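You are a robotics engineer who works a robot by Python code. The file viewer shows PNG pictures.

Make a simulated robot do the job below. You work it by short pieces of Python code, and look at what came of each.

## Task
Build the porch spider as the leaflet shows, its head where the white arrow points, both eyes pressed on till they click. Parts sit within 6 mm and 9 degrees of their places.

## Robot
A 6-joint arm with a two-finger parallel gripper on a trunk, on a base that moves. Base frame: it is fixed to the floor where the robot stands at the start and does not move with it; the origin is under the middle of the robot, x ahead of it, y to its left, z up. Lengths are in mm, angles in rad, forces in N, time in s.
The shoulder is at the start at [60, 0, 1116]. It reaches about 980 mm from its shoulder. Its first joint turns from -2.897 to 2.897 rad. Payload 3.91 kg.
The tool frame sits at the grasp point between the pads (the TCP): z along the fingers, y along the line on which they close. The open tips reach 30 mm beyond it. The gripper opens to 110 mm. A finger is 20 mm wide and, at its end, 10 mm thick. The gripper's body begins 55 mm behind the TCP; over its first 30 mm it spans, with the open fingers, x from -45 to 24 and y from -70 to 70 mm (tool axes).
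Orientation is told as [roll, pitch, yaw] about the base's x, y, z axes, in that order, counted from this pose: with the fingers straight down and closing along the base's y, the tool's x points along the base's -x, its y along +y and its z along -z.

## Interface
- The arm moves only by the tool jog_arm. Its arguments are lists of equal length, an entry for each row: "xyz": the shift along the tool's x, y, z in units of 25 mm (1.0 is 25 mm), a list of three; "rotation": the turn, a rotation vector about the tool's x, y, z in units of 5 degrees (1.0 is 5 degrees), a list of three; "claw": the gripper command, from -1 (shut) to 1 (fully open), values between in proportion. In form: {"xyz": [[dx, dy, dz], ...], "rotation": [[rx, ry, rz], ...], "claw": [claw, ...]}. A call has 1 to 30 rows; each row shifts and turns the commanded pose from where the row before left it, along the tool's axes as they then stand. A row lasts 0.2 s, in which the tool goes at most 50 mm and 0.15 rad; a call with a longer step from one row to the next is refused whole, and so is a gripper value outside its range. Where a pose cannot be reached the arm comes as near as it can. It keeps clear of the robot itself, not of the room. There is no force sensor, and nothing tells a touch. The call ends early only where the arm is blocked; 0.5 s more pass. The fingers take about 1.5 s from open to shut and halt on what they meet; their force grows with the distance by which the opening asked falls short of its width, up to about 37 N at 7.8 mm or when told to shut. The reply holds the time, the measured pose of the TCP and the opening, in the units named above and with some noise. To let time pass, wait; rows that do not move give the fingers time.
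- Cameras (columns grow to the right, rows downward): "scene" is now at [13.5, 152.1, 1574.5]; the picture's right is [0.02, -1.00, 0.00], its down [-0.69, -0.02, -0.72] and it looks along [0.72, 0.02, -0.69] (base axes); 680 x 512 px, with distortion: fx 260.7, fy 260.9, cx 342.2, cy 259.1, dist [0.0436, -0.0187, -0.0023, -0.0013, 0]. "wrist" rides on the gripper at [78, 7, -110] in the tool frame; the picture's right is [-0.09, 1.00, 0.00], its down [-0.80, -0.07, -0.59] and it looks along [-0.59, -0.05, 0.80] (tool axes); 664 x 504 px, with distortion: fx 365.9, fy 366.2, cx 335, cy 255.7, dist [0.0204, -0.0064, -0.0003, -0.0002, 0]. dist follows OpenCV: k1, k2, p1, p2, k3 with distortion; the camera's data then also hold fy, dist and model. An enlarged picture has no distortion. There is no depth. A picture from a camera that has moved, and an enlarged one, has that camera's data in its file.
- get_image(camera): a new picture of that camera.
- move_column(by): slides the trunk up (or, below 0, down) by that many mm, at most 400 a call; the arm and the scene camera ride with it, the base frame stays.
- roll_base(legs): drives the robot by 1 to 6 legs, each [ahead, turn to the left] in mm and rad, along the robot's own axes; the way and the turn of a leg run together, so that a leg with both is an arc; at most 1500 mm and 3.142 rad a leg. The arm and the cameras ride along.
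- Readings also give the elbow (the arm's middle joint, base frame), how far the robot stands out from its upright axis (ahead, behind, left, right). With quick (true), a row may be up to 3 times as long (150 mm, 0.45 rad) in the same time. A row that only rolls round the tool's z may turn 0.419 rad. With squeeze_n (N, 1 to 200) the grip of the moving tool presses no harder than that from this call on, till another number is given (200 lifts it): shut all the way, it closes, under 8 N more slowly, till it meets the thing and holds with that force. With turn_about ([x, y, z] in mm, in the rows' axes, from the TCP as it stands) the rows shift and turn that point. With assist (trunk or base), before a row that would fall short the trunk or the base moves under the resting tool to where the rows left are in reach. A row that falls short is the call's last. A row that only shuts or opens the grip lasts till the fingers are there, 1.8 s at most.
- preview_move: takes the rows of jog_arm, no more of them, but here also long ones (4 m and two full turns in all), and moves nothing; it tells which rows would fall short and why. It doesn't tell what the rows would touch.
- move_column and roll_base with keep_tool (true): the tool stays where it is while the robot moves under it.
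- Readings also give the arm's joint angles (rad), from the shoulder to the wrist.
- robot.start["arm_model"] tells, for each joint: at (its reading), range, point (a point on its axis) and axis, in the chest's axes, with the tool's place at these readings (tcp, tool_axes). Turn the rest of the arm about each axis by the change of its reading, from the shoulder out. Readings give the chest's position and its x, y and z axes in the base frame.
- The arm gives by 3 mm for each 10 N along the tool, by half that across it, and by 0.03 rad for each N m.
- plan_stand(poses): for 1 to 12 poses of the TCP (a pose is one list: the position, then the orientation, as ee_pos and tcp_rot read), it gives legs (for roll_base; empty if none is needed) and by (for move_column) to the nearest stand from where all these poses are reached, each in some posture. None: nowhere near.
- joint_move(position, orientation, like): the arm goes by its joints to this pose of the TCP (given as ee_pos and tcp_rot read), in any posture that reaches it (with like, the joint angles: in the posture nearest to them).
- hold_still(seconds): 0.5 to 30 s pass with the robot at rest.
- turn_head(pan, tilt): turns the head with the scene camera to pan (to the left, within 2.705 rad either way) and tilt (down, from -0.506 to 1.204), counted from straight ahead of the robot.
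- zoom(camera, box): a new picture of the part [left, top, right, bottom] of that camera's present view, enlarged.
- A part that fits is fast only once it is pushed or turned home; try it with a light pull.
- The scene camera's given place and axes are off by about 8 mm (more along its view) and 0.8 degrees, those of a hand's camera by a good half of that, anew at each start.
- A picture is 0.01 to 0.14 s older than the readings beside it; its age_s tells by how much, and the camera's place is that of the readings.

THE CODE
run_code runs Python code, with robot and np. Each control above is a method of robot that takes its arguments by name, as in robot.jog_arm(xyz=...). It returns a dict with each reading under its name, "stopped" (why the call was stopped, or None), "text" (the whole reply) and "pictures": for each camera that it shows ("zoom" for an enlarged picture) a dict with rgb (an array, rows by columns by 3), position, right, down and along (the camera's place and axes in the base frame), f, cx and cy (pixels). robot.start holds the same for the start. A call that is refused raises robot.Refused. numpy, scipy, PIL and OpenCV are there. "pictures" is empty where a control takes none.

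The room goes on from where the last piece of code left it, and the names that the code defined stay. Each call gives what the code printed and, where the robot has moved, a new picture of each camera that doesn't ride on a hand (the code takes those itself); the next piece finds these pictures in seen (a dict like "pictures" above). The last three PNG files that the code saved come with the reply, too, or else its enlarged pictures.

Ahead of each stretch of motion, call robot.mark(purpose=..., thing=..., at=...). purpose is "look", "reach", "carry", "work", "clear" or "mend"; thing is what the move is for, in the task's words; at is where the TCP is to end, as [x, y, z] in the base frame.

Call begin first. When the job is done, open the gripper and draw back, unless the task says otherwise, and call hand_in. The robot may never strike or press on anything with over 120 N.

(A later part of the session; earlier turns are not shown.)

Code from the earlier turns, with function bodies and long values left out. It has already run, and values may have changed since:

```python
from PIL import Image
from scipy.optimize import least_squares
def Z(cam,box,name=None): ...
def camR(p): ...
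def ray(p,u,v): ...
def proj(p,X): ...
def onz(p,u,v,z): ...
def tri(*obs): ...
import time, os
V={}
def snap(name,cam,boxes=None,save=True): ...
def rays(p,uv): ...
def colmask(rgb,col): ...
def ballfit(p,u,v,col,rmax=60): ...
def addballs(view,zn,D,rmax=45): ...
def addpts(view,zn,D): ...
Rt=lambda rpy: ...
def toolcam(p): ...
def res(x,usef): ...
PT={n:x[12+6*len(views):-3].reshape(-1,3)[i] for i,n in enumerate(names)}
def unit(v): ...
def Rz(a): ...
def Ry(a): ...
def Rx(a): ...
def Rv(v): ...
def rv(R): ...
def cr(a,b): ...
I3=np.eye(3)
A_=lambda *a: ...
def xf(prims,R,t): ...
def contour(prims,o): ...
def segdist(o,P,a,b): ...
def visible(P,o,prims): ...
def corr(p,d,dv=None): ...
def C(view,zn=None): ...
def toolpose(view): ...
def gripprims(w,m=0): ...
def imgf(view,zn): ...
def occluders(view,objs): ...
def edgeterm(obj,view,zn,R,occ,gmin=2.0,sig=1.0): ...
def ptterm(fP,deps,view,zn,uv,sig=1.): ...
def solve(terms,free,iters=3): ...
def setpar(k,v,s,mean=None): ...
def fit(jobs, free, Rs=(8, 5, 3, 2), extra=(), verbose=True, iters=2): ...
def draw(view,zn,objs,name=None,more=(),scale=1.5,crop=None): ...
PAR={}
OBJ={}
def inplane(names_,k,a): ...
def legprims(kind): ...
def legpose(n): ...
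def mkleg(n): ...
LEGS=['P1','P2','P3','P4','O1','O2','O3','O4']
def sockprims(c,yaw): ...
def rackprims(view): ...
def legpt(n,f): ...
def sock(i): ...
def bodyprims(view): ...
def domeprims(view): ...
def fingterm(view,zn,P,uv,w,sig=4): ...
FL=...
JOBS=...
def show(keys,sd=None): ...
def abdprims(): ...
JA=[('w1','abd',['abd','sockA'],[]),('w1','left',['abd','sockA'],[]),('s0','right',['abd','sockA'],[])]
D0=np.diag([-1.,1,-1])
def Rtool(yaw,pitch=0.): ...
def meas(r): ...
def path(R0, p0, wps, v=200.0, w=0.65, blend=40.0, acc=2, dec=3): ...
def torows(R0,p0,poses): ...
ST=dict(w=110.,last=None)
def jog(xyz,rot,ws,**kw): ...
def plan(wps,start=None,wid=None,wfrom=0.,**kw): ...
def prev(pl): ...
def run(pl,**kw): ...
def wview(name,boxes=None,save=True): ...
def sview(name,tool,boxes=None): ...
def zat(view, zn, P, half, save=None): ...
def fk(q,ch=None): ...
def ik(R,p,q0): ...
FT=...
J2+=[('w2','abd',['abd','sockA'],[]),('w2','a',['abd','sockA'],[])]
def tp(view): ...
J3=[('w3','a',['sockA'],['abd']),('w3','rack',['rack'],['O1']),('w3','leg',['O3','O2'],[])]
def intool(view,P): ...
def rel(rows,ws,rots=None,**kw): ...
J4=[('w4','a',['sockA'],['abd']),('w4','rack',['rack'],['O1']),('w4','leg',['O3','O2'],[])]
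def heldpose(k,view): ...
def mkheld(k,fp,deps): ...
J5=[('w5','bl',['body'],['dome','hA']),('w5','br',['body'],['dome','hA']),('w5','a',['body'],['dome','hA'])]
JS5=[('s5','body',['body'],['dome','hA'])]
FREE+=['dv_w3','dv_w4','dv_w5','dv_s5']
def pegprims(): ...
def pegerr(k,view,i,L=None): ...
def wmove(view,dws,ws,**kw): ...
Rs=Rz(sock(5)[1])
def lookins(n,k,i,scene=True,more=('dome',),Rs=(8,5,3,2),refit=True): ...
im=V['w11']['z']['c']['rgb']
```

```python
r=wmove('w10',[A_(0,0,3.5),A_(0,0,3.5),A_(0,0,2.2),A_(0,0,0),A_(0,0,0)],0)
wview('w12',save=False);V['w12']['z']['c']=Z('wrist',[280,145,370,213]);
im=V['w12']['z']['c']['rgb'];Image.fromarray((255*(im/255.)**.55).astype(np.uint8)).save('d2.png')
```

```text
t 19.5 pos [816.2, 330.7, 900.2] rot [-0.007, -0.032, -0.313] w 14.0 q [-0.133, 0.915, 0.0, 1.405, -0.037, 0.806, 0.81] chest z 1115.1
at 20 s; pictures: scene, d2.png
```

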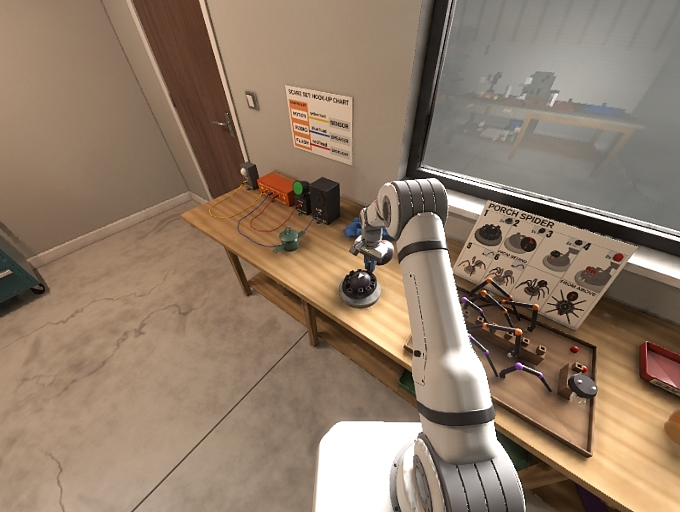

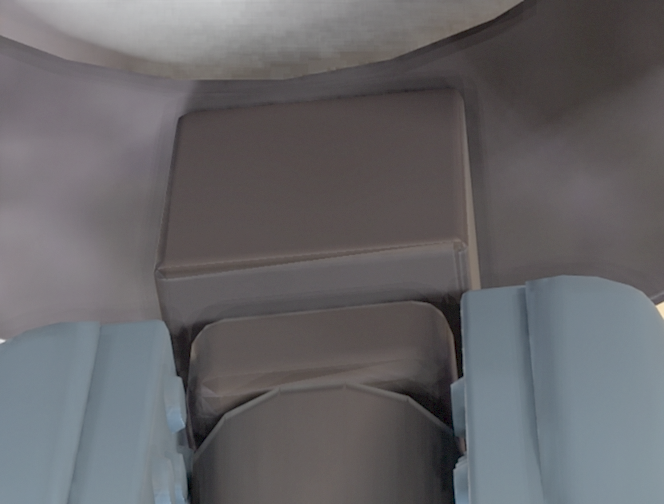

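```python
fit([('s5','stand',['sockA','rack'],[])],['dv_s5'],Rs=(4,2))
OBJ['sockA']
for n,ob in dict(hL=[('w0','a',228,461),('w1','left',346,222),('s0','right',315,314.5),('s5','stand',368,315)],hR=[('w0','a',154,454),('w1','left',232,167),('s0','right',374,325.5),('s5','stand',465,362)],
   top=[('w1','left',301,200),('s0','right',339,318),('s5','stand',406,336)],eye2=[('s5','stand',336,98),('s0','right',284,210)],
   fangL=[('w0','a',220,309),('s0','right',303,422),('s5','stand',304,450)],fangR=[('w0','a',192,305),('s0','right',326,426),('s5','stand',345,468),('w1','left',375,44)]).items():
    X,e=tri(*[(C(v,z),u,w) for v,z,u,w in ob]);PT[n]=X;print(n,X,e,(X-PAR['standA'][:3])@Rz(PAR['standA'][3]))
setpar('head',[*PT['top'],PAR['standA'][3]+np.pi,0,0],[5,5,5,.1,.03,.03])
setpar('shH',[25,26,29,29,-12,9,14,3.7,7],[4,4,4,4,5,3,2,1,2])
def headprims():
    a,b,a2,b2,zm,xe,ye,re,ze=PAR['shH']
    o=[('circ',A_(0,0,0),I3,A_(a,b)),('circ',A_(0,0,zm),I3,A_(a2,b2))]
    for s in(-1,1): o+=[('circ',A_(xe,s*ye,ze),I3,A_(re,re)),('cone',A_(xe,s*ye,0),A_(xe,s*ye,ze-3),re,re,3)]
    return o+[('obox',A_(0,0,-3),I3,A_(a*.7,b*.7,2.8))]
def headpose(k='head'):
    h=PAR[k];return Rz(h[3])@Ry(h[4])@Rx(h[5]),h[:3].copy()
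OBJ['head']=(['head','shH'],lambda view:xf(headprims(),*headpose()))
print((PT['hL']-PT['top'])@Rz(PAR['head'][3]))
draw('w1','left',['head'],'d1.png',scale=2,crop=[150,0,500,330]);draw('s5','stand',['head'],'d2.png',scale=3,crop=[270,240,510,490]);_=draw('w2','head',['head'],'d3.png',scale=1)
```

```text
s5/stand: n137 med0.30
hL [ 586.98 -269.8   909.4 ] [0.12 0.25 0.22 0.11] [-77.82  13.18  36.25]
hR [ 579.38 -296.96  910.12] [0.07 0.08 0.24 0.26] [-77.89 -15.02  36.97]
top [ 583.3  -280.29  910.37] [0.2  0.39 0.57] [-78.57   2.09  37.22]
eye2 [ 750.49 -336.74  820.54] [0.43 0.43] [ 97.63  -7.68 -52.61]
fangL [ 557.07 -270.18  857.25] [0.09 0.26 0.17] [-106.54    4.83  -15.9 ]
fangR [ 554.26 -281.28  857.77] [0.73 0.31 1.07 0.31] [-106.28   -6.62  -15.38]
[ -0.75 -11.1   -0.98]
at 20 s; pictures: d1.png, d2.png, d3.png
```

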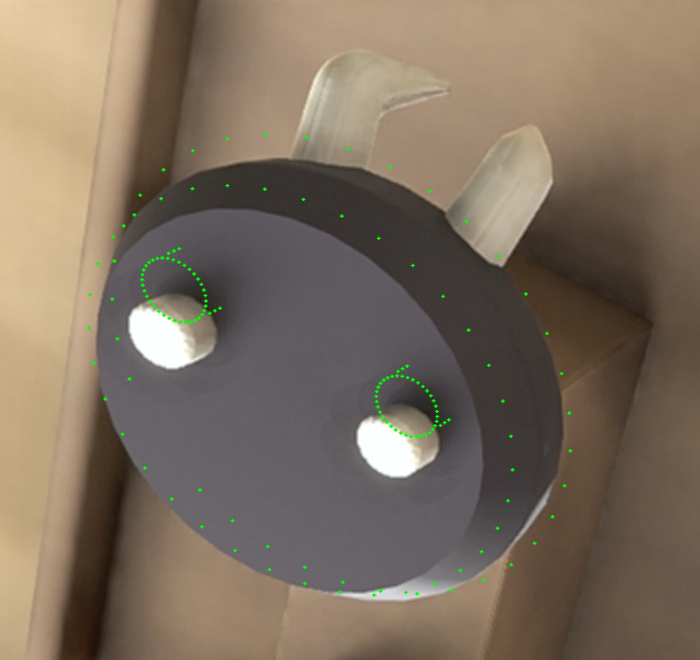

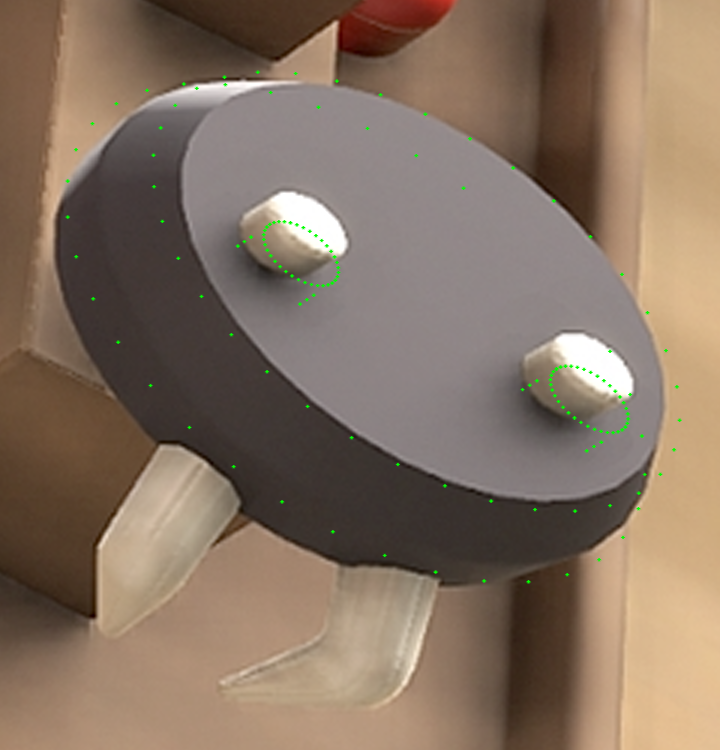

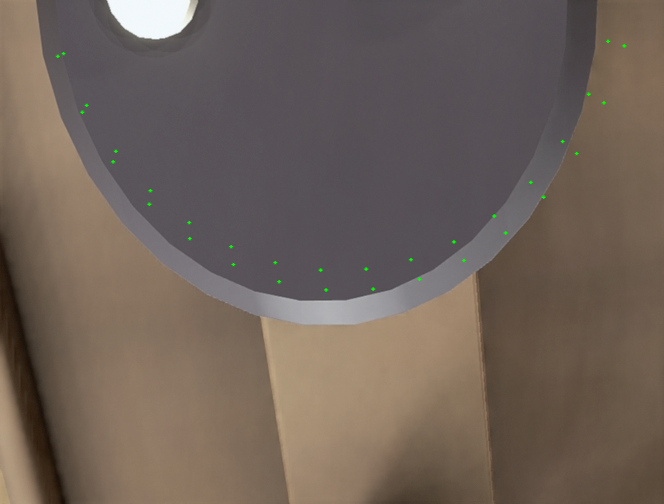

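```python
o1=np.array([(240,209),(330,228),(420,295),(470,380),(482,460),(455,540),(380,587),(300,582),(200,522),(125,425),(99,335),(115,260),(170,218)])/2+[150,0]
o2=np.array([(182,170),(215,105),(300,83),(420,115),(540,190),(630,290),(665,390),(640,465),(540,500),(420,478),(300,400),(215,285)])/3+[270,240]
c1,c2=C('w1','left'),C('s5','stand')
def f_(x): return np.array([np.linalg.norm((onz(c,u,v,x[2])-x[:3])[:2])-x[3] for c,o in((c1,o1),(c2,o2)) for u,v in o])
s_=least_squares(f_,[586,-284,903,24]);print(s_.x,abs(s_.fun).max())
setpar('head',[*s_.x[:3],PAR['standA'][3]+np.pi,0,0],[5,5,5,.1,.03,.03])
e_=((PT['hL']+PT['hR'])/2-s_.x[:3])@Rz(PAR['head'][3]);print(e_)
setpar('shH',[s_.x[3],s_.x[3],27.5,27.5,-11,e_[0],14.1,3.9,e_[2]],[1,1,2,2,4,1,.5,1,1])
JH=[('w1','left',['head'],[]),('s5','stand',['head'],[]),('w2','head',['head'],[]),('w0','a',['head'],[]),('s0','right',['head'],[])]
sd=fit(JH,['head','shH'],Rs=(8,5,3,2));show(['head','shH'],sd)
print((PAR['head'][:3]-PAR['standA'][:3])@Rz(PAR['standA'][3]))
draw('w1','left',['head'],'d1.png',scale=2,crop=[150,0,500,330]);_=draw('w0','a',['head'],'d2.png',scale=3,crop=[90,270,300,504])
```

```text
[ 585.46 -283.22  906.8    24.16] 1.3452803332020231
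[2.15 0.76 2.96]
w1/left: n129 med0.49; s5/stand: n136 med0.45; w2/head: n41 med0.34; w0/a: n35 med0.89; s0/right: n144 med0.52
head [586.058, -283.89, 906.261, 2.879, 0.012, -0.0] [0.106, 0.06, 0.176, 0.004, 0.007, 0.004]
shH [24.623, 23.981, 26.617, 27.99, -11.795, 3.293, 13.979, 3.758, 5.447] [0.115, 0.07, 0.149, 0.091, 0.326, 0.132, 0.047, 0.044, 0.198]
[-74.94  -0.64  33.11]
at 20 s; pictures: d1.png, d2.png
```

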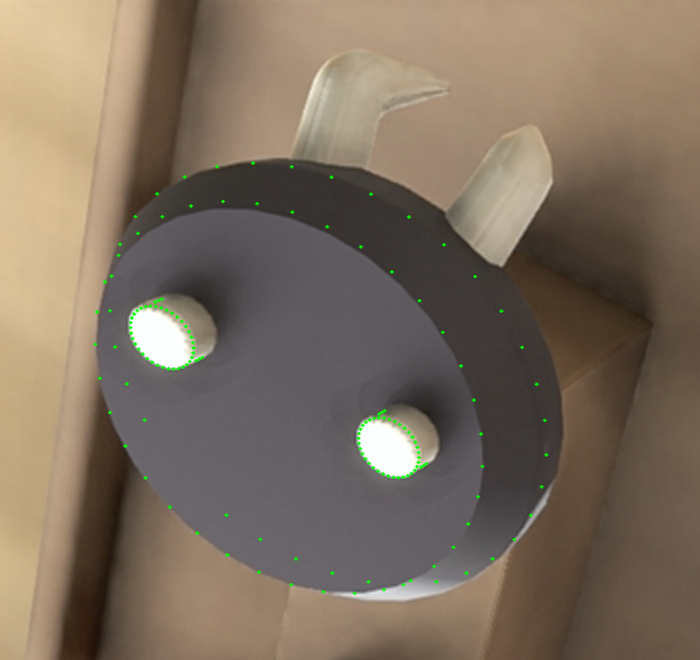

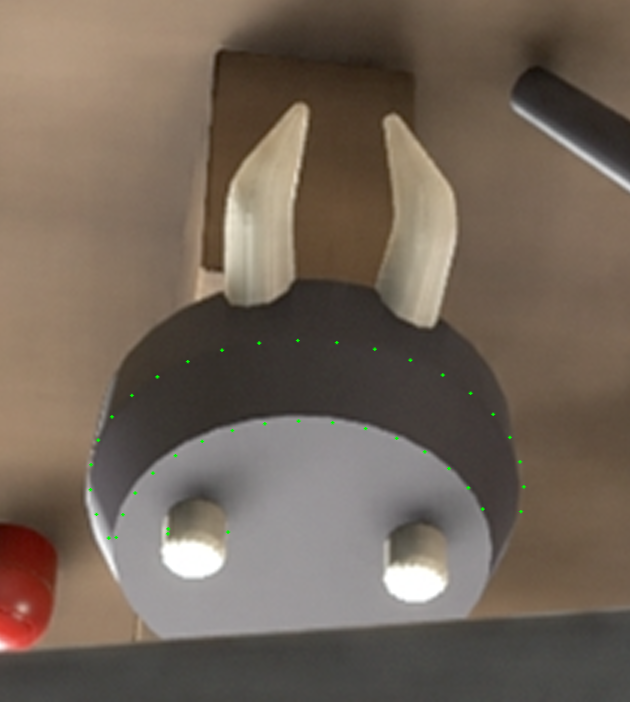

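```python
def settle(pl,n=2):
    pl=dict(pl);pl['xyz']=pl['xyz']+[[0,0,0]]*n;pl['rot']=pl['rot']+[[0,0,0]]*n;pl['ws']=pl['ws']+[pl['ws'][-1]]*n;return pl
R12,p12=toolpose('w12')
robot.mark(purpose='clear',thing='abdomen of the spider',at=(p12+A_(-5,0,70)).tolist())
r=wmove('w12',[A_(0,0,-2.0),A_(0,0,0)],[0,30])
```

```text
t 20.3 pos [816.4, 331.1, 900.6] rot [0.0, -0.038, -0.31] w 29.8 q [-0.134, 0.913, 0.0, 1.41, -0.038, 0.791, 0.813] chest z 1115.2
at 20 s; pictures: scene
```

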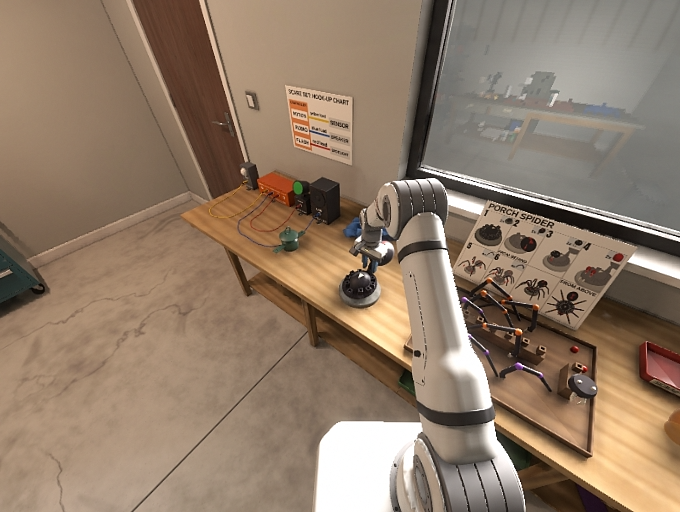

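```python
ct=corr(toolcam(V['w2']['z']['abd']),PAR['wrist'])
for xx in (10,7):
    o_=[]
    for u,v in [(690,215),(717,318),(770,322),(820,470),(850,530),(905,668)]:
        o,d=ray(ct,u/1.5,v/1.5);o_.append((o+d*(xx-o[0])/d[0]-A_(0,18.05,0))[1:])
    print(xx,np.array(o_).T)
CAMP=ct['position'];CAMA=ct['along'];print(CAMP)
LIB3=r'''
def boxpts(lo,hi,st):
    g=[np.linspace(a,b,max(2,int(np.ceil((b-a)/st))+1)) for a,b in zip(lo,hi)]
    P=np.stack(np.meshgrid(*g,indexing='ij'),-1).reshape(-1,3)
    return P[(np.isclose(P,lo)|np.isclose(P,hi)).any(1)]
_sp=unit(np.random.default_rng(1).normal(size=(120,3)))
_body=np.vstack([boxpts([-45,-70,-85],[24,70,-55],8),boxpts([-50,-70,-170],[45,70,-85],20),CAMP-CAMA*12+_sp*26])
def handpts(w):
    F=[]
    for s in(-1,1):
        f=np.vstack([boxpts([-10,0,0],[10,12,30],4),boxpts([-11,0,-55],[11,18,4],4)]);f[:,1]=s*(f[:,1]+w/2);F.append(f)
    return np.vstack(F),_body
def sdf(P,prims):
    D=np.full(len(P),1e3)
    for p in prims:
        k=p[0]
        if k=='sph': d=np.linalg.norm(P-p[1],axis=1)-p[2]
        elif k=='cone':
            ab=p[2]-p[1];t=np.clip((P-p[1])@ab/(ab@ab),0,1);d=np.linalg.norm(P-p[1]-t[:,None]*ab,axis=1)-(p[3]+(p[4]-p[3])*t)
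        elif k=='ell':
            q=(P-p[1])@p[2];k0=np.linalg.norm(q/p[3],axis=1);k1=np.linalg.norm(q/p[3]**2,axis=1)+1e-9;d=k0*(k0-1)/k1
        elif k in('box','obox'):
            q=abs((P-p[1])@p[2])-p[3];d=np.linalg.norm(np.maximum(q,0),axis=1)+np.minimum(q.max(1),0)
        else: continue
        D=np.minimum(D,d)
    return D
def surfpts(prims):
    o=[]
    for p in prims:
        k=p[0]
        if k=='sph': o.append(p[1]+_sp[:40]*p[2])
        elif k=='ell': o.append(p[1]+(_sp*p[3])@p[2].T)
        elif k=='cone':
            ax=unit(p[2]-p[1]);u=unit(cr(ax,A_(.3,.9,.1)));v=cr(ax,u);n=int(np.linalg.norm(p[2]-p[1])/5)+2
            for t in np.linspace(0,1,n):
                a=np.arange(8)*np.pi/4;o.append(p[1]+(p[2]-p[1])*t+(p[3]+(p[4]-p[3])*t)*(np.cos(a)[:,None]*u+np.sin(a)[:,None]*v))
        elif k in('box','obox'): o.append(p[1]+boxpts(-p[3],p[3],8)@p[2].T)
    return np.vstack(o)
def clearance(poses,ws,skip=(),held=None,sub=2,top=6,quiet=False):
    W={k:f() for k,f in WORLD.items() if k not in skip};best={}
    ps=[];
    for i,(R,p) in enumerate(poses):
        if i and sub>1:
            R0,p0=poses[i-1]
            for t in np.arange(1,sub)/sub: ps.append((i-1+t,R0@Rv(rv(R0.T@R)*t),p0+(p-p0)*t,ws[i]))
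        ps.append((i,R,p,ws[i]))
    for i,R,p,w in ps:
        parts=dict(zip(('finger','hand'),handpts(w)))
        if held is not None: parts['held']=held
        for pn,Q in parts.items():
            P=Q@R.T+p
            for k,pr in W.items():
                if k not in('table','leaflet','tray','rack') and np.linalg.norm(pr[0][1]-p)>420: continue
                d=sdf(P,pr).min()
                if d<best.get((pn,k),(1e9,))[0]: best[(pn,k)]=(d,i)
    L=sorted(best.items(),key=lambda a:a[1][0])[:top]
    if not quiet: print('clear:',', '.join(f'{a[0]}-{a[1]} {d:.1f}@{i:.0f}' for a,(d,i) in L))
    return L
'''
open('lib3.py','w').write(LIB3);exec(LIB3)
ZT=806.5
cs=C('s0');lf=[onz(cs,376,237,802),onz(cs,468,254,802)];print(lf)
lt,e=tri((C('s0'),390,171),(C('s5'),485,200));print(lt,e)
WORLD={n:(lambda n=n:OBJ[n][1](None)) for n in LEGS+['rack']}
def bodyworld():
    x,y,z,a=PAR['body'];return bodyprims(None)+[('ell',A_(x,y,z-10),Rz(a),A_(45,39,33)),('ell',A_(x,y,z-24),Rz(a),A_(76,62,7)),('ell',A_(x,y,812),I3,A_(84,84,20))]
WORLD['body']=bodyworld
WORLD['abd']=lambda:xf(abdprims(),Rz(sock(5)[1]),sock(5)[0])
WORLD['head']=lambda:xf([('ell',A_(0,0,-13),I3,A_(28,28,20)),('obox',A_(0,0,-13),I3,A_(19,19,19)),('cone',A_(24,8,-22),A_(31,6,-48),4,2),('cone',A_(24,-8,-22),A_(31,-6,-48),4,2)],*headpose())
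WORLD['stand']=lambda:xf([('obox',A_(-36,0,-44),I3,A_(52,15,24)),('obox',A_(0,0,-10),I3,A_(8.5,8.5,10)),('obox',A_(-70,0,-10),I3,A_(8.5,8.5,10))],Rz(PAR['standA'][3]),PAR['standA'][:3])
WORLD['table']=lambda:[('obox',A_(800,0,ZT-50),I3,A_(600,1500,50))]
u_=unit(lf[0]-lf[1]);v_=lt-lf[0];v_-=u_*(v_@u_);h_=np.linalg.norm(v_);v_/=h_
_leaf=[('obox',(lf[0]+lf[1])/2+v_*h_/2,np.c_[u_,v_,cr(u_,v_)],A_(np.linalg.norm(lf[0]-lf[1])/2+5,h_/2+5,5))]
WORLD['leaflet']=lambda:_leaf
yH=PAR['head'][3]-np.pi;HC=PAR['head'][:3]+A_(0,0,-14)
RH=Rtool(yH,-.61);pH=HC-RH[:,2]*18
R0_,p0_=meas(ST['last'])
pl=settle(plan([(R0_,p0_+A_(-14,4,85)),(Rtool(yH,-.3),A_(640,20,1012)),(RH,pH-RH[:,2]*62+A_(0,0,32)),(RH,pH-RH[:,2]*48)],wid=74,wfrom=1.2,v=[150,235,235,100],blend=[40,80,25]))
clearance(pl['poses'],pl['ws']);_=prev(pl)
clearance([(RH,pH-RH[:,2]*48),(RH,pH)],[74,62],sub=4)
```

```text
10 [[ 10.69  10.13  14.67  14.23  14.77  14.93]
 [ 23.08   2.34   0.87 -20.91 -28.04 -41.56]]
7 [[ 11.56  10.97  15.73  15.27  15.83  16.  ]
 [ 28.89   7.14   5.6  -17.22 -24.7  -38.87]]
[ 72.21  10.74 -97.34]
[array([977.08,  29.74, 802.  ]), array([ 858.05, -361.66,  802.  ])]
[1226.94  -34.62 1008.77] [5.86 5.86]
clear: finger-abd 8.2@0, finger-body 14.6@0, finger-head 20.1@21, hand-abd 36.4@0, finger-P3 47.8@21, finger-stand 57.1@21
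24 rows: every row is in reach
clear: finger-head 3.0@1, finger-stand 22.1@1, finger-P3 29.1@1, hand-head 46.0@1, finger-rack 65.0@1, finger-table 70.2@1
at 20 s; pictures: scene
```

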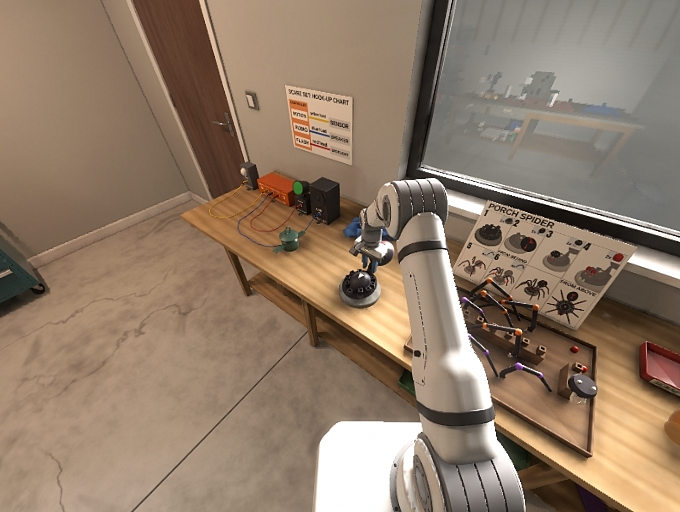

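```python
robot.mark(purpose='reach',thing='head of the spider',at=pH.tolist())
r=run(pl);print(pl['poses'][-1][1])
wview('w13');print(tp('w13'))
zat('w13','a',HC+A_(0,0,-8),42)
zat('w13','rack',[PAR['rack'][:3]+Rz(PAR['rack'][3])@A_(42*k,0,0) for k in(5,7)]+[OBJ['P3'][1](None)[6][1]],20)
draw('w13','a',['head'],'d1.png');
sview('s13','w13');V['s13']['z']['body']=Z('scene',[310,225,420,308],'d2.png')
```

```text
t 26.1 pos [549.1, -274.1, 944.4] rot [-0.005, -0.605, -0.259] w 73.9 q [1.316, 0.45, 0.0, 2.416, 2.051, 0.429, -2.71] chest z 1115.1
[ 549.54 -274.08  946.36]
[ 550.93 -274.42  945.2    -6.13 -604.93 -258.  ]
at 26 s; pictures: scene, w13.png, d1.png, d2.png
```

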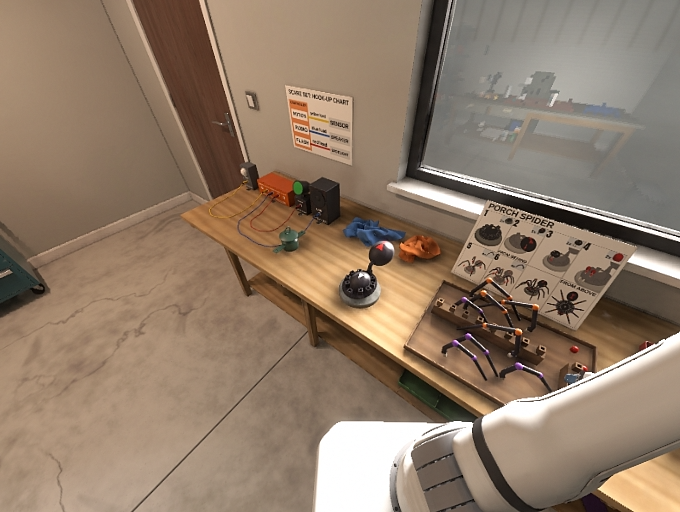

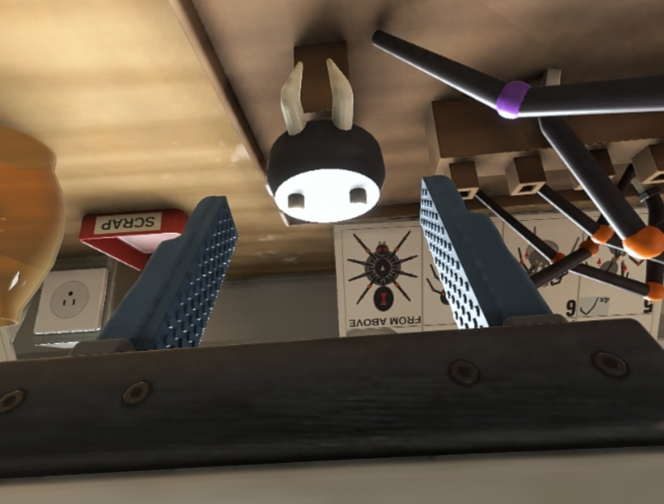

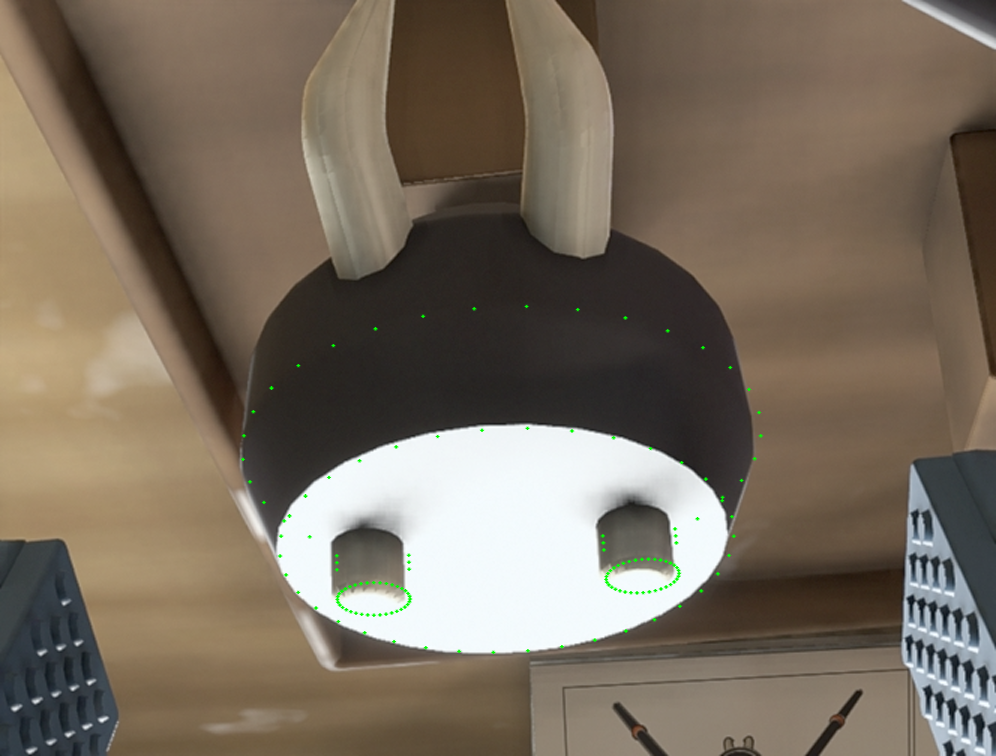

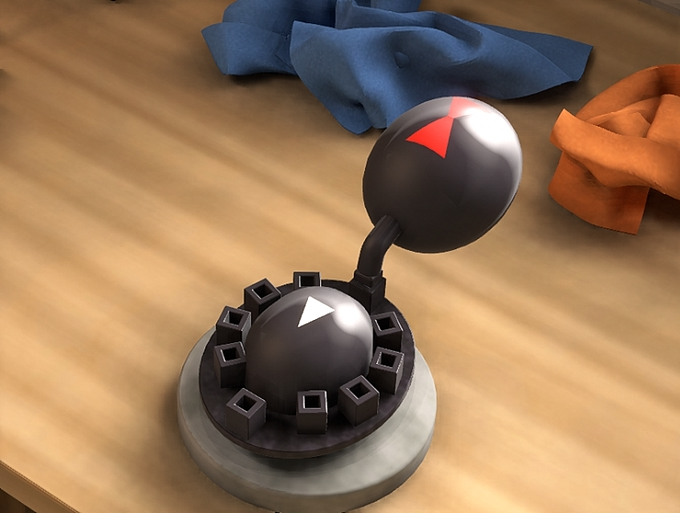

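```python
V['w13']['z']['r']=Z('wrist',[400,10,664,210]);V['w13']['z']['r2']=Z('wrist',[480,150,664,310])
J13=[('w13','a',['head'],[]),('w13','r',['P3','O1','rack'],['P2']),('w13','r2',['O1','O2','O3'],['rack','P3'])]
fit(J13,['dv_w13'],Rs=(7,4));show(['dv_w13'])
JB=[('w6','b',['body'],['dome','hA']),('w9','b',['body'],['dome','hA']),('s13','body',['body'],['dome'])]
FREE+=['dv_w13','head','shH','dv_w6','dv_w9','dv_s13']
ALLJ=JOBS+J2+JA+J3+J4+J5+JS5+J13+JH+JB+[('s5','stand',['sockA','rack'],[])]
t0=time.time();sd=fit(ALLJ,FREE,Rs=(3,2),extra=FT+FL);print(time.time()-t0);show(['scene','wrist','FG','standA','body','head','shH','stP','stO','dv_w13'],sd)
def jpath(pl,q=None,pr=True):
    q=np.array(ST['last']['joint angles'] if q is None else q);Q=[q]
    for R,p in pl['poses']:
        q,e=ik(R,p,q);Q.append(q)
        if e>.5: print('IK err',e)
    Q=np.array(Q)
    if pr: print('q min',Q.min(0),'max',Q.max(0),'max step',abs(np.diff(Q,axis=0)).max(0),'end',Q[-1])
    return Q
yH=PAR['head'][3]-np.pi;HC=PAR['head'][:3]+A_(0,0,-14);RH=Rtool(yH,-.61);pH=HC-RH[:,2]*18
S0,y0=sock(0);pB=pH-HC+S0+A_(-5,1.5,19+35)
pl_=plan([(RH,pH),(RH,pH+A_(0,0,100)),(Rtool(y0-np.pi,-.61),pB+A_(0,0,60)),(Rtool(y0-np.pi,-.61),pB)],start=toolpose('w13'))
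print(jpath(pl_)[::2])
```

```text
w13/a: n100 med0.98; w13/r: n217 med0.58; w13/r2: n106 med1.24
dv_w13 [0.3194, 0.1808, -0.0832, 0.0012, 0.0011, -0.0012] 
pt/finger: n14 med0.40; pt/s0/under: n4 med0.08; pt/w0/under: n4 med0.04; w1/near: n354 med0.41; w1/far: n819 med0.41; w1/rack: n559 med0.48; w1/mid: n496 med0.39; s0/near: n1160 med0.26; s0/far: n1360 med0.30; s1/far: n1163 med0.29; s1/near: n503 med0.30; w0/a: n191 med0.38; w0/b: n180 med0.31; s0/body: n474 med0.24; s1/body: n483 med0.27; w2/rack: n237 med0.69; w2/leg: n146 med0.48; w2/abd: n80 med0.69; w2/a: n59 med0.48; w1/abd: n97 med0.32; w1/left: n195 med0.45; s0/right: n287 med0.37; w3/a: n29 med0.50; w3/rack: n96 med0.67; w3/leg: n62 med0.69; w4/a: n19 med0.62; w4/rack: n89 med0.80; w4/leg: n57 med0.77; w5/bl: n110 med0.65; w5/br: n116 med0.74; w5/a: n48 med0.68; s5/body: n486 med0.32; w13/a: n93 med0.38; w13/r: n199 med0.39; w13/r2: n94 med0.93; s5/stand: n273 med0.31; w2/head: n39 med0.28; w6/b: n223 med0.46; w9/b: n217 med0.45; s13/body: n477 med0.22
19.625885486602783
scene [-6.4061, -0.5128, -17.3795, -0.0013, -0.0092, 0.0115] [0.774, 0.833, 0.815, 0.001, 0.001, 0.001]
wrist [4.8887, -2.4219, 13.1002, -0.0091, -0.0036, 0.0112] [0.132, 0.462, 0.64, 0.001, 0.001, 0.001]
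FG [-0.081, 0.941, -0.247] [0.087, 0.148, 0.775]
standA [658.549, -303.424, 872.839, -0.269] [0.35, 0.267, 0.77, 0.003]
body [756.385, 349.877, 865.822, 2.832] [0.379, 0.299, 0.794, 0.001]
head [586.079, -284.091, 906.109, 2.877, 0.025, 0.001] [0.34, 0.25, 0.739, 0.004, 0.004, 0.003]
shH [24.514, 23.974, 26.363, 28.051, -11.801, 3.383, 14.015, 3.806, 5.585] [0.117, 0.06, 0.151, 0.087, 0.237, 0.104, 0.038, 0.033, 0.131]
stP [824.584, 0.407] [0.759, 0.004]
stO [824.862, 0.293] [0.757, 0.003]
dv_w13 [0.2113, -0.0084, -0.1793, 0.0005, 0.0009, -0.0002] [0.244, 0.342, 0.364, 0.001, 0.001, 0.001]
q min [-0.5   0.16  0.    1.96  1.73  0.25 -4.23] max [ 1.32  0.67  0.    2.63  5.19  0.63 -2.28] max step [0.15 0.11 0.   0.1  0.35 0.05 0.25] end [-0.5   0.67  0.    1.96  5.08  0.59 -4.07]
[[ 1.32  0.45  0.    2.42  2.05  0.43 -2.71]
 [ 1.27  0.53  0.    2.36  2.15  0.44 -2.76]
 [ 1.24  0.32  0.    2.37  1.73  0.35 -2.28]
 [ 1.05  0.22  0.    2.5   2.11  0.29 -2.5 ]
 [ 0.8   0.17  0.    2.6   2.72  0.25 -2.88]
 [ 0.5   0.16  0.    2.63  3.41  0.26 -3.3 ]
 [ 0.21  0.18  0.    2.6   4.    0.31 -3.63]
 [-0.04  0.24  0.    2.51  4.45  0.38 -3.84]
 [-0.24  0.32  0.    2.37  4.77  0.46 -4.  ]
 [-0.38  0.42  0.    2.2   5.02  0.54 -4.13]
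 [-0.48  0.54  0.    1.99  5.19  0.63 -4.23]
 [-0.5   0.65  0.    1.96  5.1   0.6  -4.1 ]]
at 26 s; pictures: 153_zoom.png, 154_zoom.png
```

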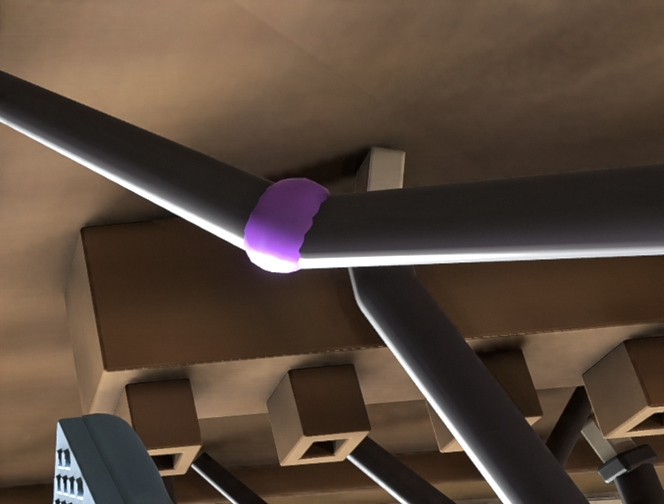

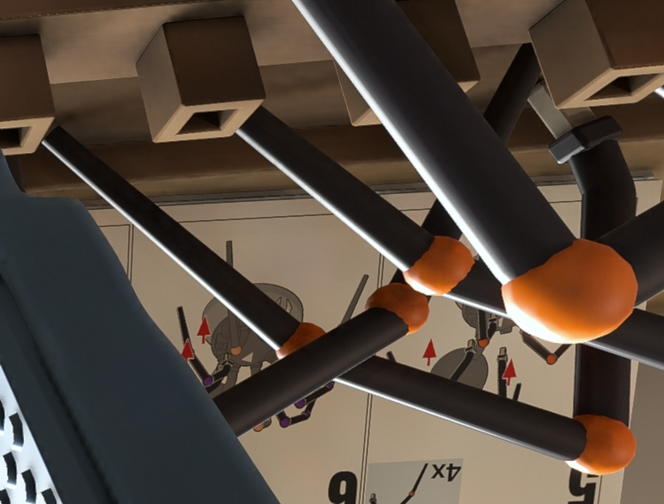

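```python
pl=settle(plan([(RH,pH)],start=toolpose('w13'),wid=66,v=80),3)
r=run(pl);print(pH)
def align(view,jobs,Rs=(12,7,4,2)):
    return fit(jobs,['dv_'+view],Rs=Rs)
wview('w14');zat('w14','a',HC+A_(0,0,-3),38);V['w14']['z']['r']=Z('wrist',[400,0,664,200])
align('w14',[('w14','a',['head'],[]),('w14','r',['P3','O1','rack'],['P2'])])
print(tp('w14'),intool('w14',HC))
_=draw('w14','a',['head'],'d1.png')
```

```text
t 27.9 pos [574.7, -282.9, 908.6] rot [0.003, -0.612, -0.262] w 65.7 q [1.276, 0.579, 0.0, 2.351, 2.21, 0.463, -2.841] chest z 1115.1
[ 576.13 -281.4   906.86]
w14/a: n66 med1.19; w14/r: n100 med0.39
[ 575.25 -281.55  908.27    2.48 -611.67 -263.24] [ 0.18  0.31 19.62]
at 28 s; pictures: scene, w14.png, d1.png
```

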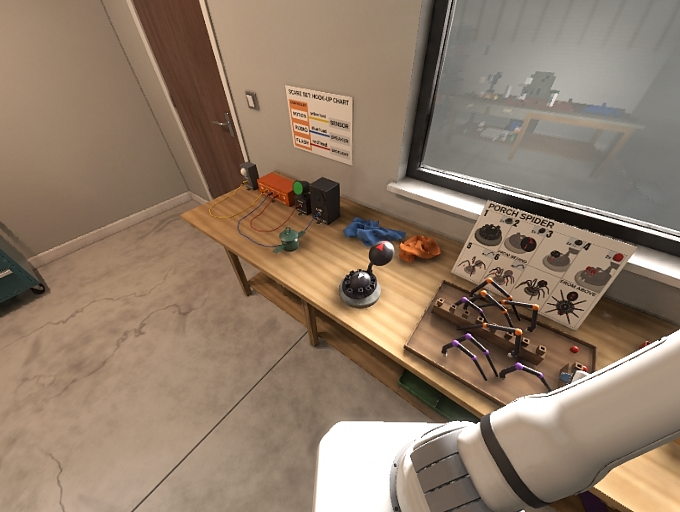

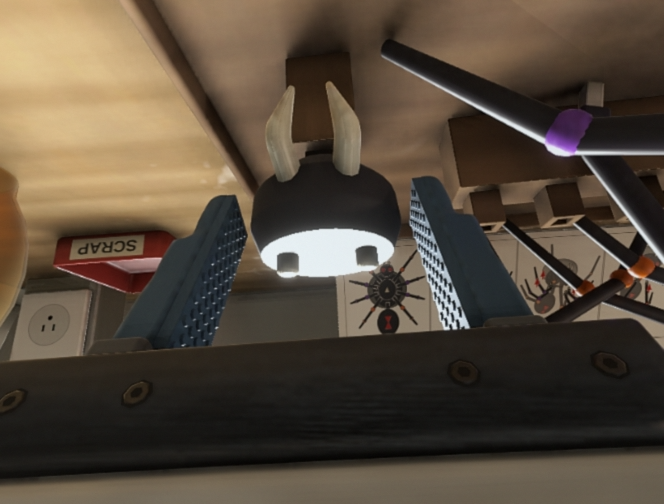

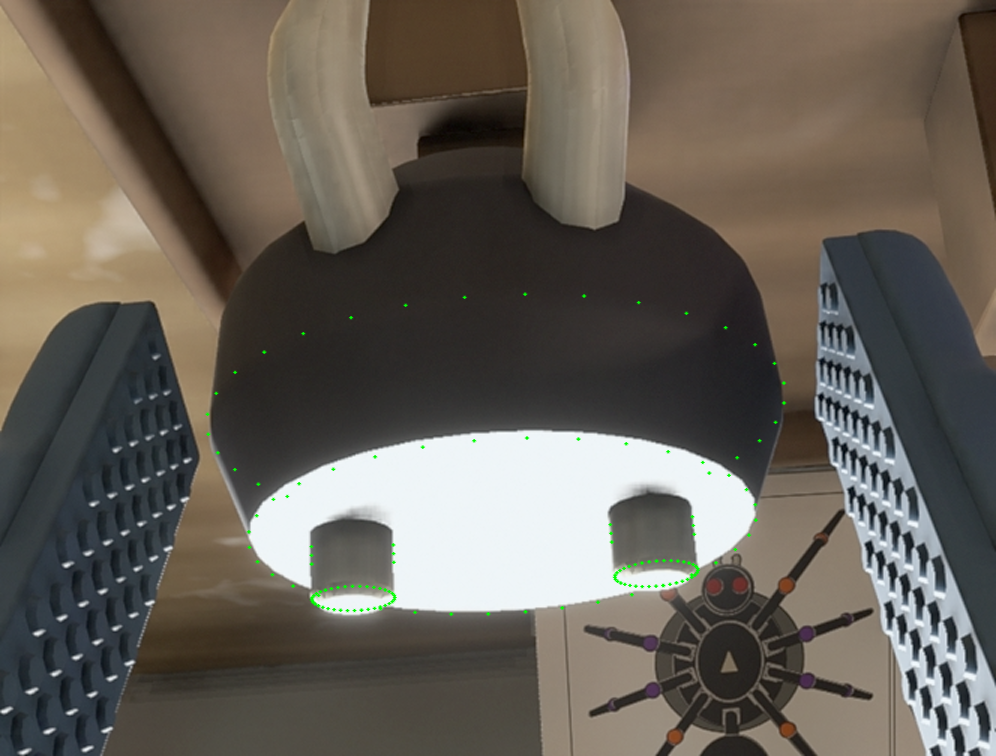

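```python
r=rel([[0,.3,1.2],[0,0,0],[0,0,0]],[62,0,0])
wview('w15',save=False);zat('w15','a',HC+A_(0,0,-8),38);V['w15']['z']['r']=Z('wrist',[400,0,664,200])
align('w15',[('w15','r',['P3','O1','rack'],['P2'])])
print(tp('w15'),intool('w15',HC))
_=draw('w15','a',['head'],'d1.png')
```

```text
t 29.0 pos [575.7, -281.3, 907.1] rot [0.002, -0.613, -0.271] w 53.5 q [1.272, 0.581, 0.0, 2.351, 2.231, 0.464, -2.85] chest z 1115.1
w15/r: n99 med0.44
[ 575.48 -281.47  907.81    2.43 -611.8  -269.27] [ 0.08  0.25 19.12]
at 29 s; pictures: scene, d1.png
```

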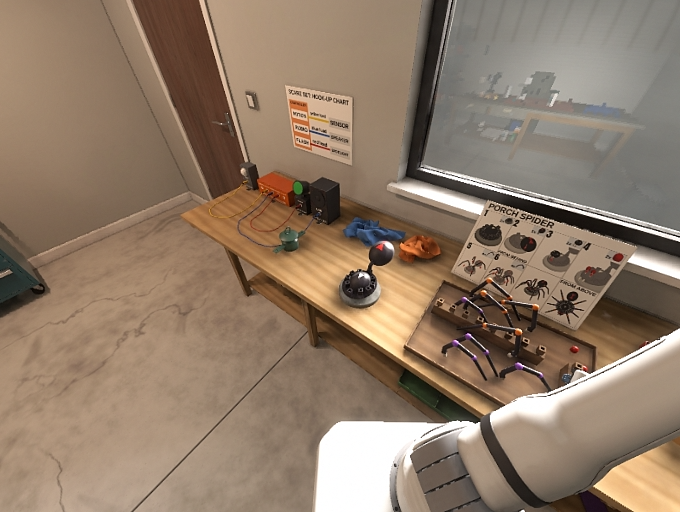

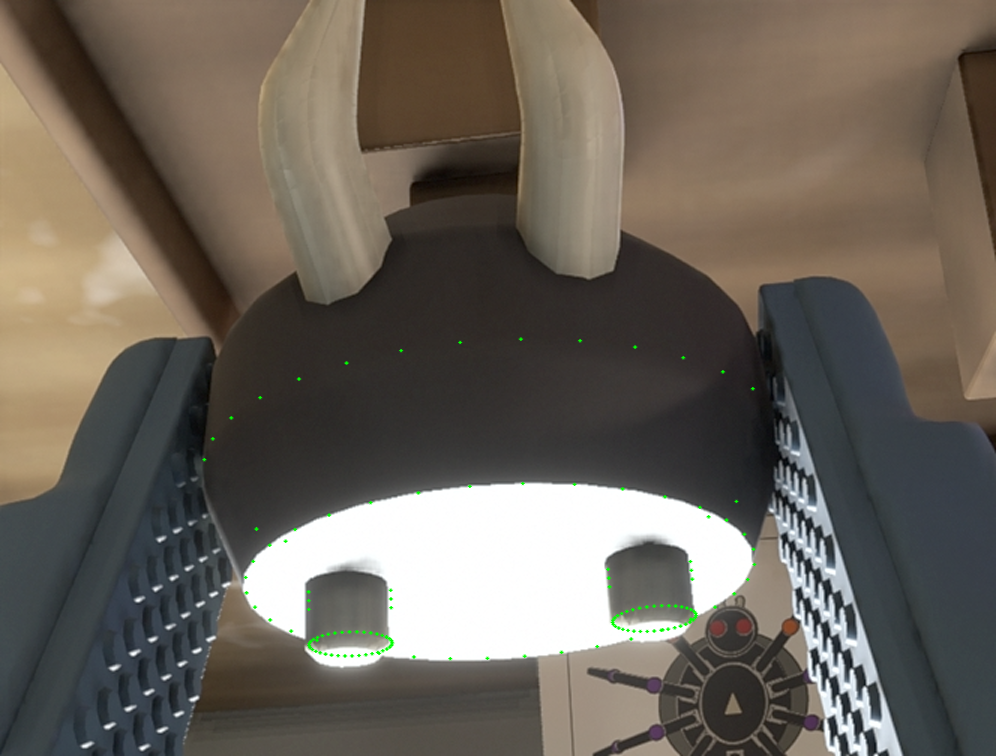

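```python
c=C('w15','a');zs=PAR['standA'][2]-19.9;yA=PAR['standA'][3]
print([(onz(c,u/1.5,v/1.5,zs)-PAR['standA'][:3])@Rz(yA) for u,v in[(411,182),(519,174)]])
e=(onz(c,465/1.5,178/1.5,zs)-PAR['standA'][:3])@Rz(yA)
SH=PAR['standA'][:3]+Rz(yA)@A_(e[0]+8.3,-.3,0)
R15,p15=toolpose('w15')
# held head: frame at the collar's underside, x towards the fangs
Ro=Rz(yA+np.pi);hH=np.r_[intool('w15',SH),rv(R15.T@Ro@D0)];print(hH)
S0,y0=sock(0)
RB=Rz(y0)@Ro.T@R15;pB=S0-RB@hH[:3]
wp=[(R15,p15+A_(0,0,24)),(Rtool(yH,-.5),p15+A_(10,10,112)),(Rtool(-.29,-.17),A_(690,30,1030)),(Rtool(-.31,-.5),pB+A_(0,-10,110)),(RB,pB+A_(0,0,17+20))]
pl=settle(plan(wp,start=(R15,p15),v=[45,140,200,200,110],blend=[3,40,120,35]),3)
Q=jpath(pl);_=prev(pl)
hp=(surfpts(WORLD['head']()+[('box',SH-A_(0,0,8.5),Rz(yA),A_(4,4,8.5))])-p15)@R15
clearance(pl['poses'],pl['ws'],skip=['head','stand'],held=hp)
```

```text
[array([-63.69,  -9.22, -19.9 ]), array([-63.14,   3.25, -19.9 ])]
[-5.13  0.49 46.32 -0.95  0.   -3.  ]
q min [-0.53  0.2   0.    1.98 -1.2   0.24 -2.85] max [1.27 0.65 0.   2.35 2.23 0.61 2.24] max step [0.11 0.08 0.   0.06 0.36 0.07 0.4 ] end [-0.53  0.65  0.    1.98 -1.2   0.6   2.24]
32 rows: every row is in reach
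clear: held-body 20.0@28, held-O1 36.3@10, finger-body 43.8@28, held-P3 46.9@0, held-table 52.2@0, finger-P3 55.1@0
at 29 s; pictures: scene
```

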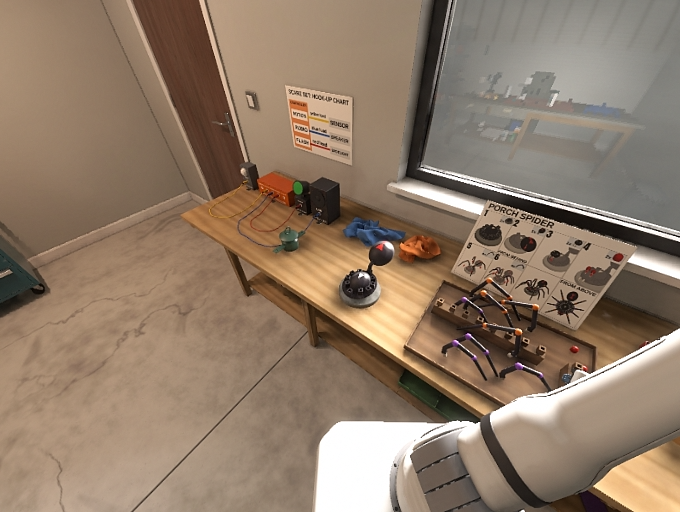

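```python
HB={'hA':D0}
def heldpose(k,view):
    R,p=toolpose(view);h=PAR[k];return R@Rv(h[3:])@HB[k],p+R@h[:3]
robot.mark(purpose='carry',thing='head of the spider',at=pB.tolist())
for k in('xyz','rot','ws'): pl[k]=pl[k][:30]
r=run(pl)
r=robot.hold_still(seconds=.5);ST['last']=r
HB['hH']=R15.T@Ro;setpar('hH',[*hH[:3],0,0,0],[.8,.6,.8,.02,.03,.02]);mkheld('hH',pegprims,['LS'])
wview('w16');zat('w16','a',[S0,heldpose('hH','w16')[1]],16);V['w16']['z']['b']=Z('wrist',[170,20,490,263])
sview('s16','w16');zat('s16','peg',[S0,heldpose('hH','w16')[1]],30,'d2.png');V['s16']['z']['stand']=Z('scene',[535,335,615,410])
_=draw('w16','b',['hH','body'],'d1.png',more=['dome'])
```

```text
t 35.3 pos [665.4, 379.6, 937.0] rot [0.008, -0.61, -0.315] w 53.8 q [-0.532, 0.651, 0.0, 1.99, -1.21, 0.602, 2.253] chest z 1115.1
at 36 s; pictures: scene, w16.png, d2.png, d1.png
```

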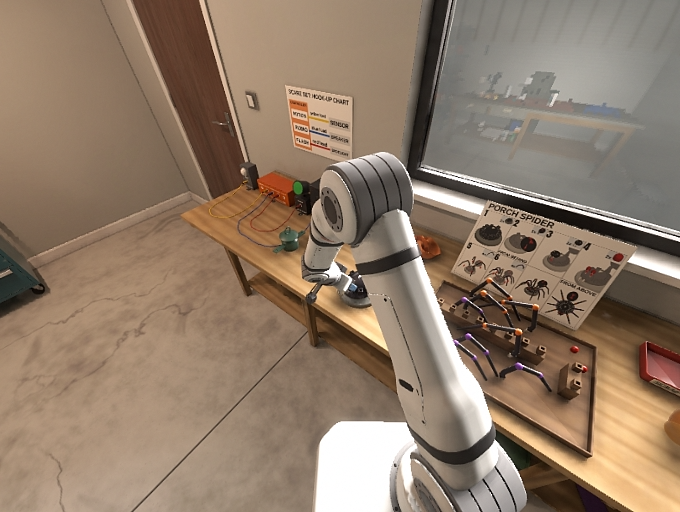

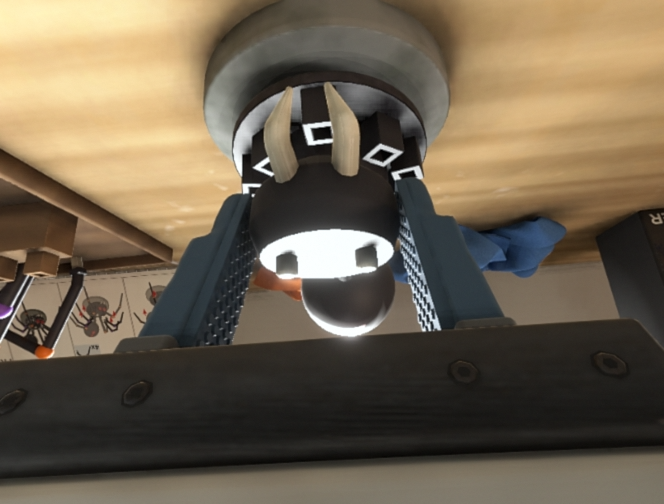

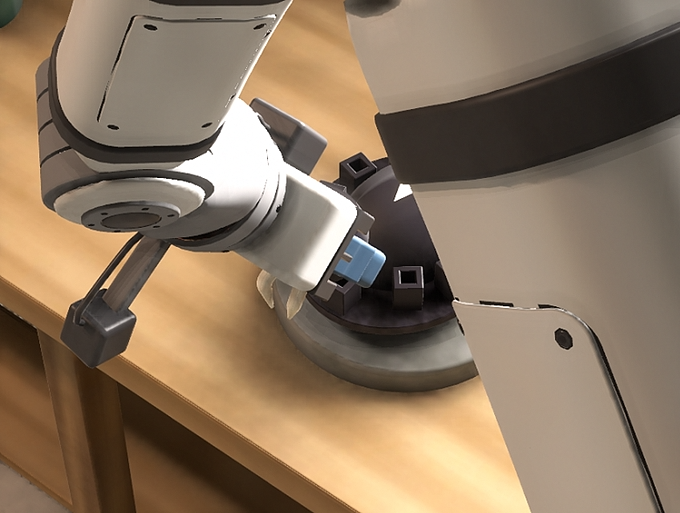

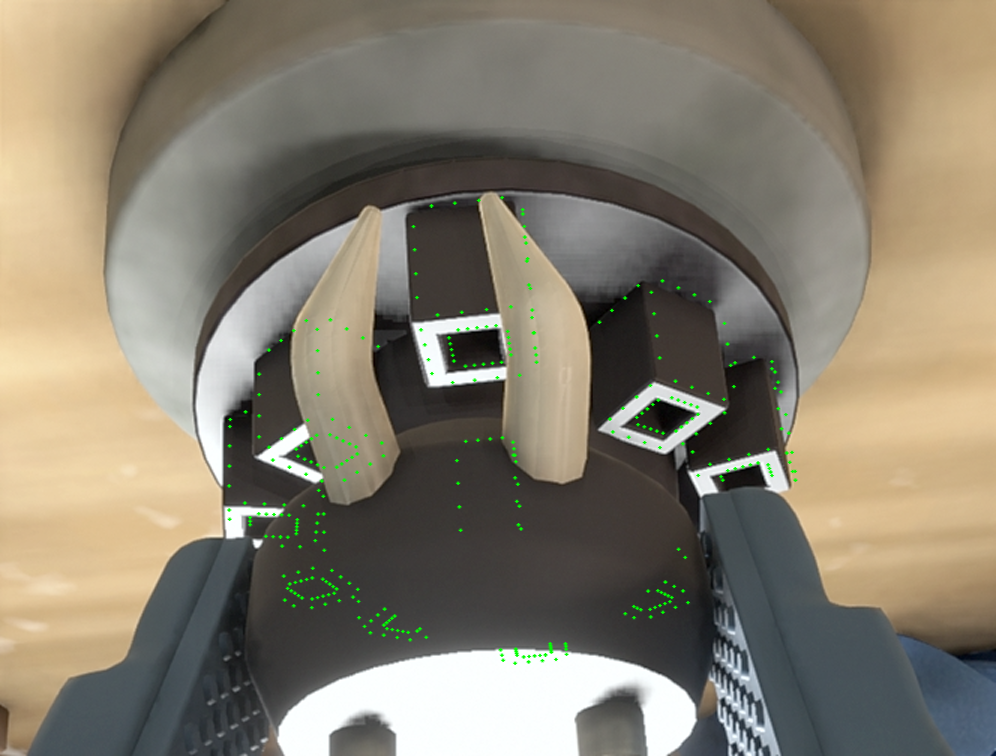

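```python
setpar('standH',[-55.1,0],[3,1e-7])
def SHpos(): return PAR['standA'][:3]+Rz(PAR['standA'][3])@A_(*PAR['standH'],0)
OBJ['sockH']=(['standA','standH','SS'],lambda view:sockprims(SHpos(),PAR['standA'][3]))
sd=fit([('s16','stand',['sockA','rack'],[])],['dv_s16'],Rs=(4,2))
sd=fit([('s16','stand',['sockH'],[])],['standH'],Rs=(6,4,2));show(['standH'],sd)
Rh,th=headpose()
for n,ob in dict(eL=[('w0','a',229,343),('w13','a',570/1.5,95/1.5),('w14','a',580/1.5,50/1.5),('s5','stand',315,425)],eR=[('w0','a',177,339),('w13','a',345/1.5,100/1.5),('w14','a',318/1.5,65/1.5),('s5','stand',392,462)],
    bL=[('w0','a',228,373),('w13','a',568/1.5,228/1.5),('w14','a',577/1.5,195/1.5)],bR=[('w0','a',176,368),('w13','a',370/1.5,250/1.5),('w14','a',350/1.5,215/1.5)]).items():
    X,e=tri(*[(C(v,z),u,w) for v,z,u,w in ob]);print(n,(X-th)@Rh,e)
print((PT['fangL']-th)@Rh,(PT['fangR']-th)@Rh,(SHpos()-th)@Rh)
_=draw('s16','stand',['sockA','sockH'],'d1.png',scale=3,crop=[200,160,440,420])
```

```text
s16/stand: n137 med0.27
s16/stand: n56 med0.69
standH [-55.182, 0.0] [0.175, 0.0]
eL [ 31.63 -10.64 -30.63] [0.99 0.29 0.4  0.8 ]
eR [ 32.42  10.61 -29.96] [1.55 1.53 0.81 1.22]
bL [ 24.36 -10.03 -21.28] [0.63 0.29 0.35]
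bR [ 22.74   9.67 -22.42] [0.44 0.19 0.34]
[ 32.83  -5.89 -48.06] [ 32.62   5.57 -47.56] [-19.    -0.55 -33.75]
at 36 s; pictures: d1.png
```

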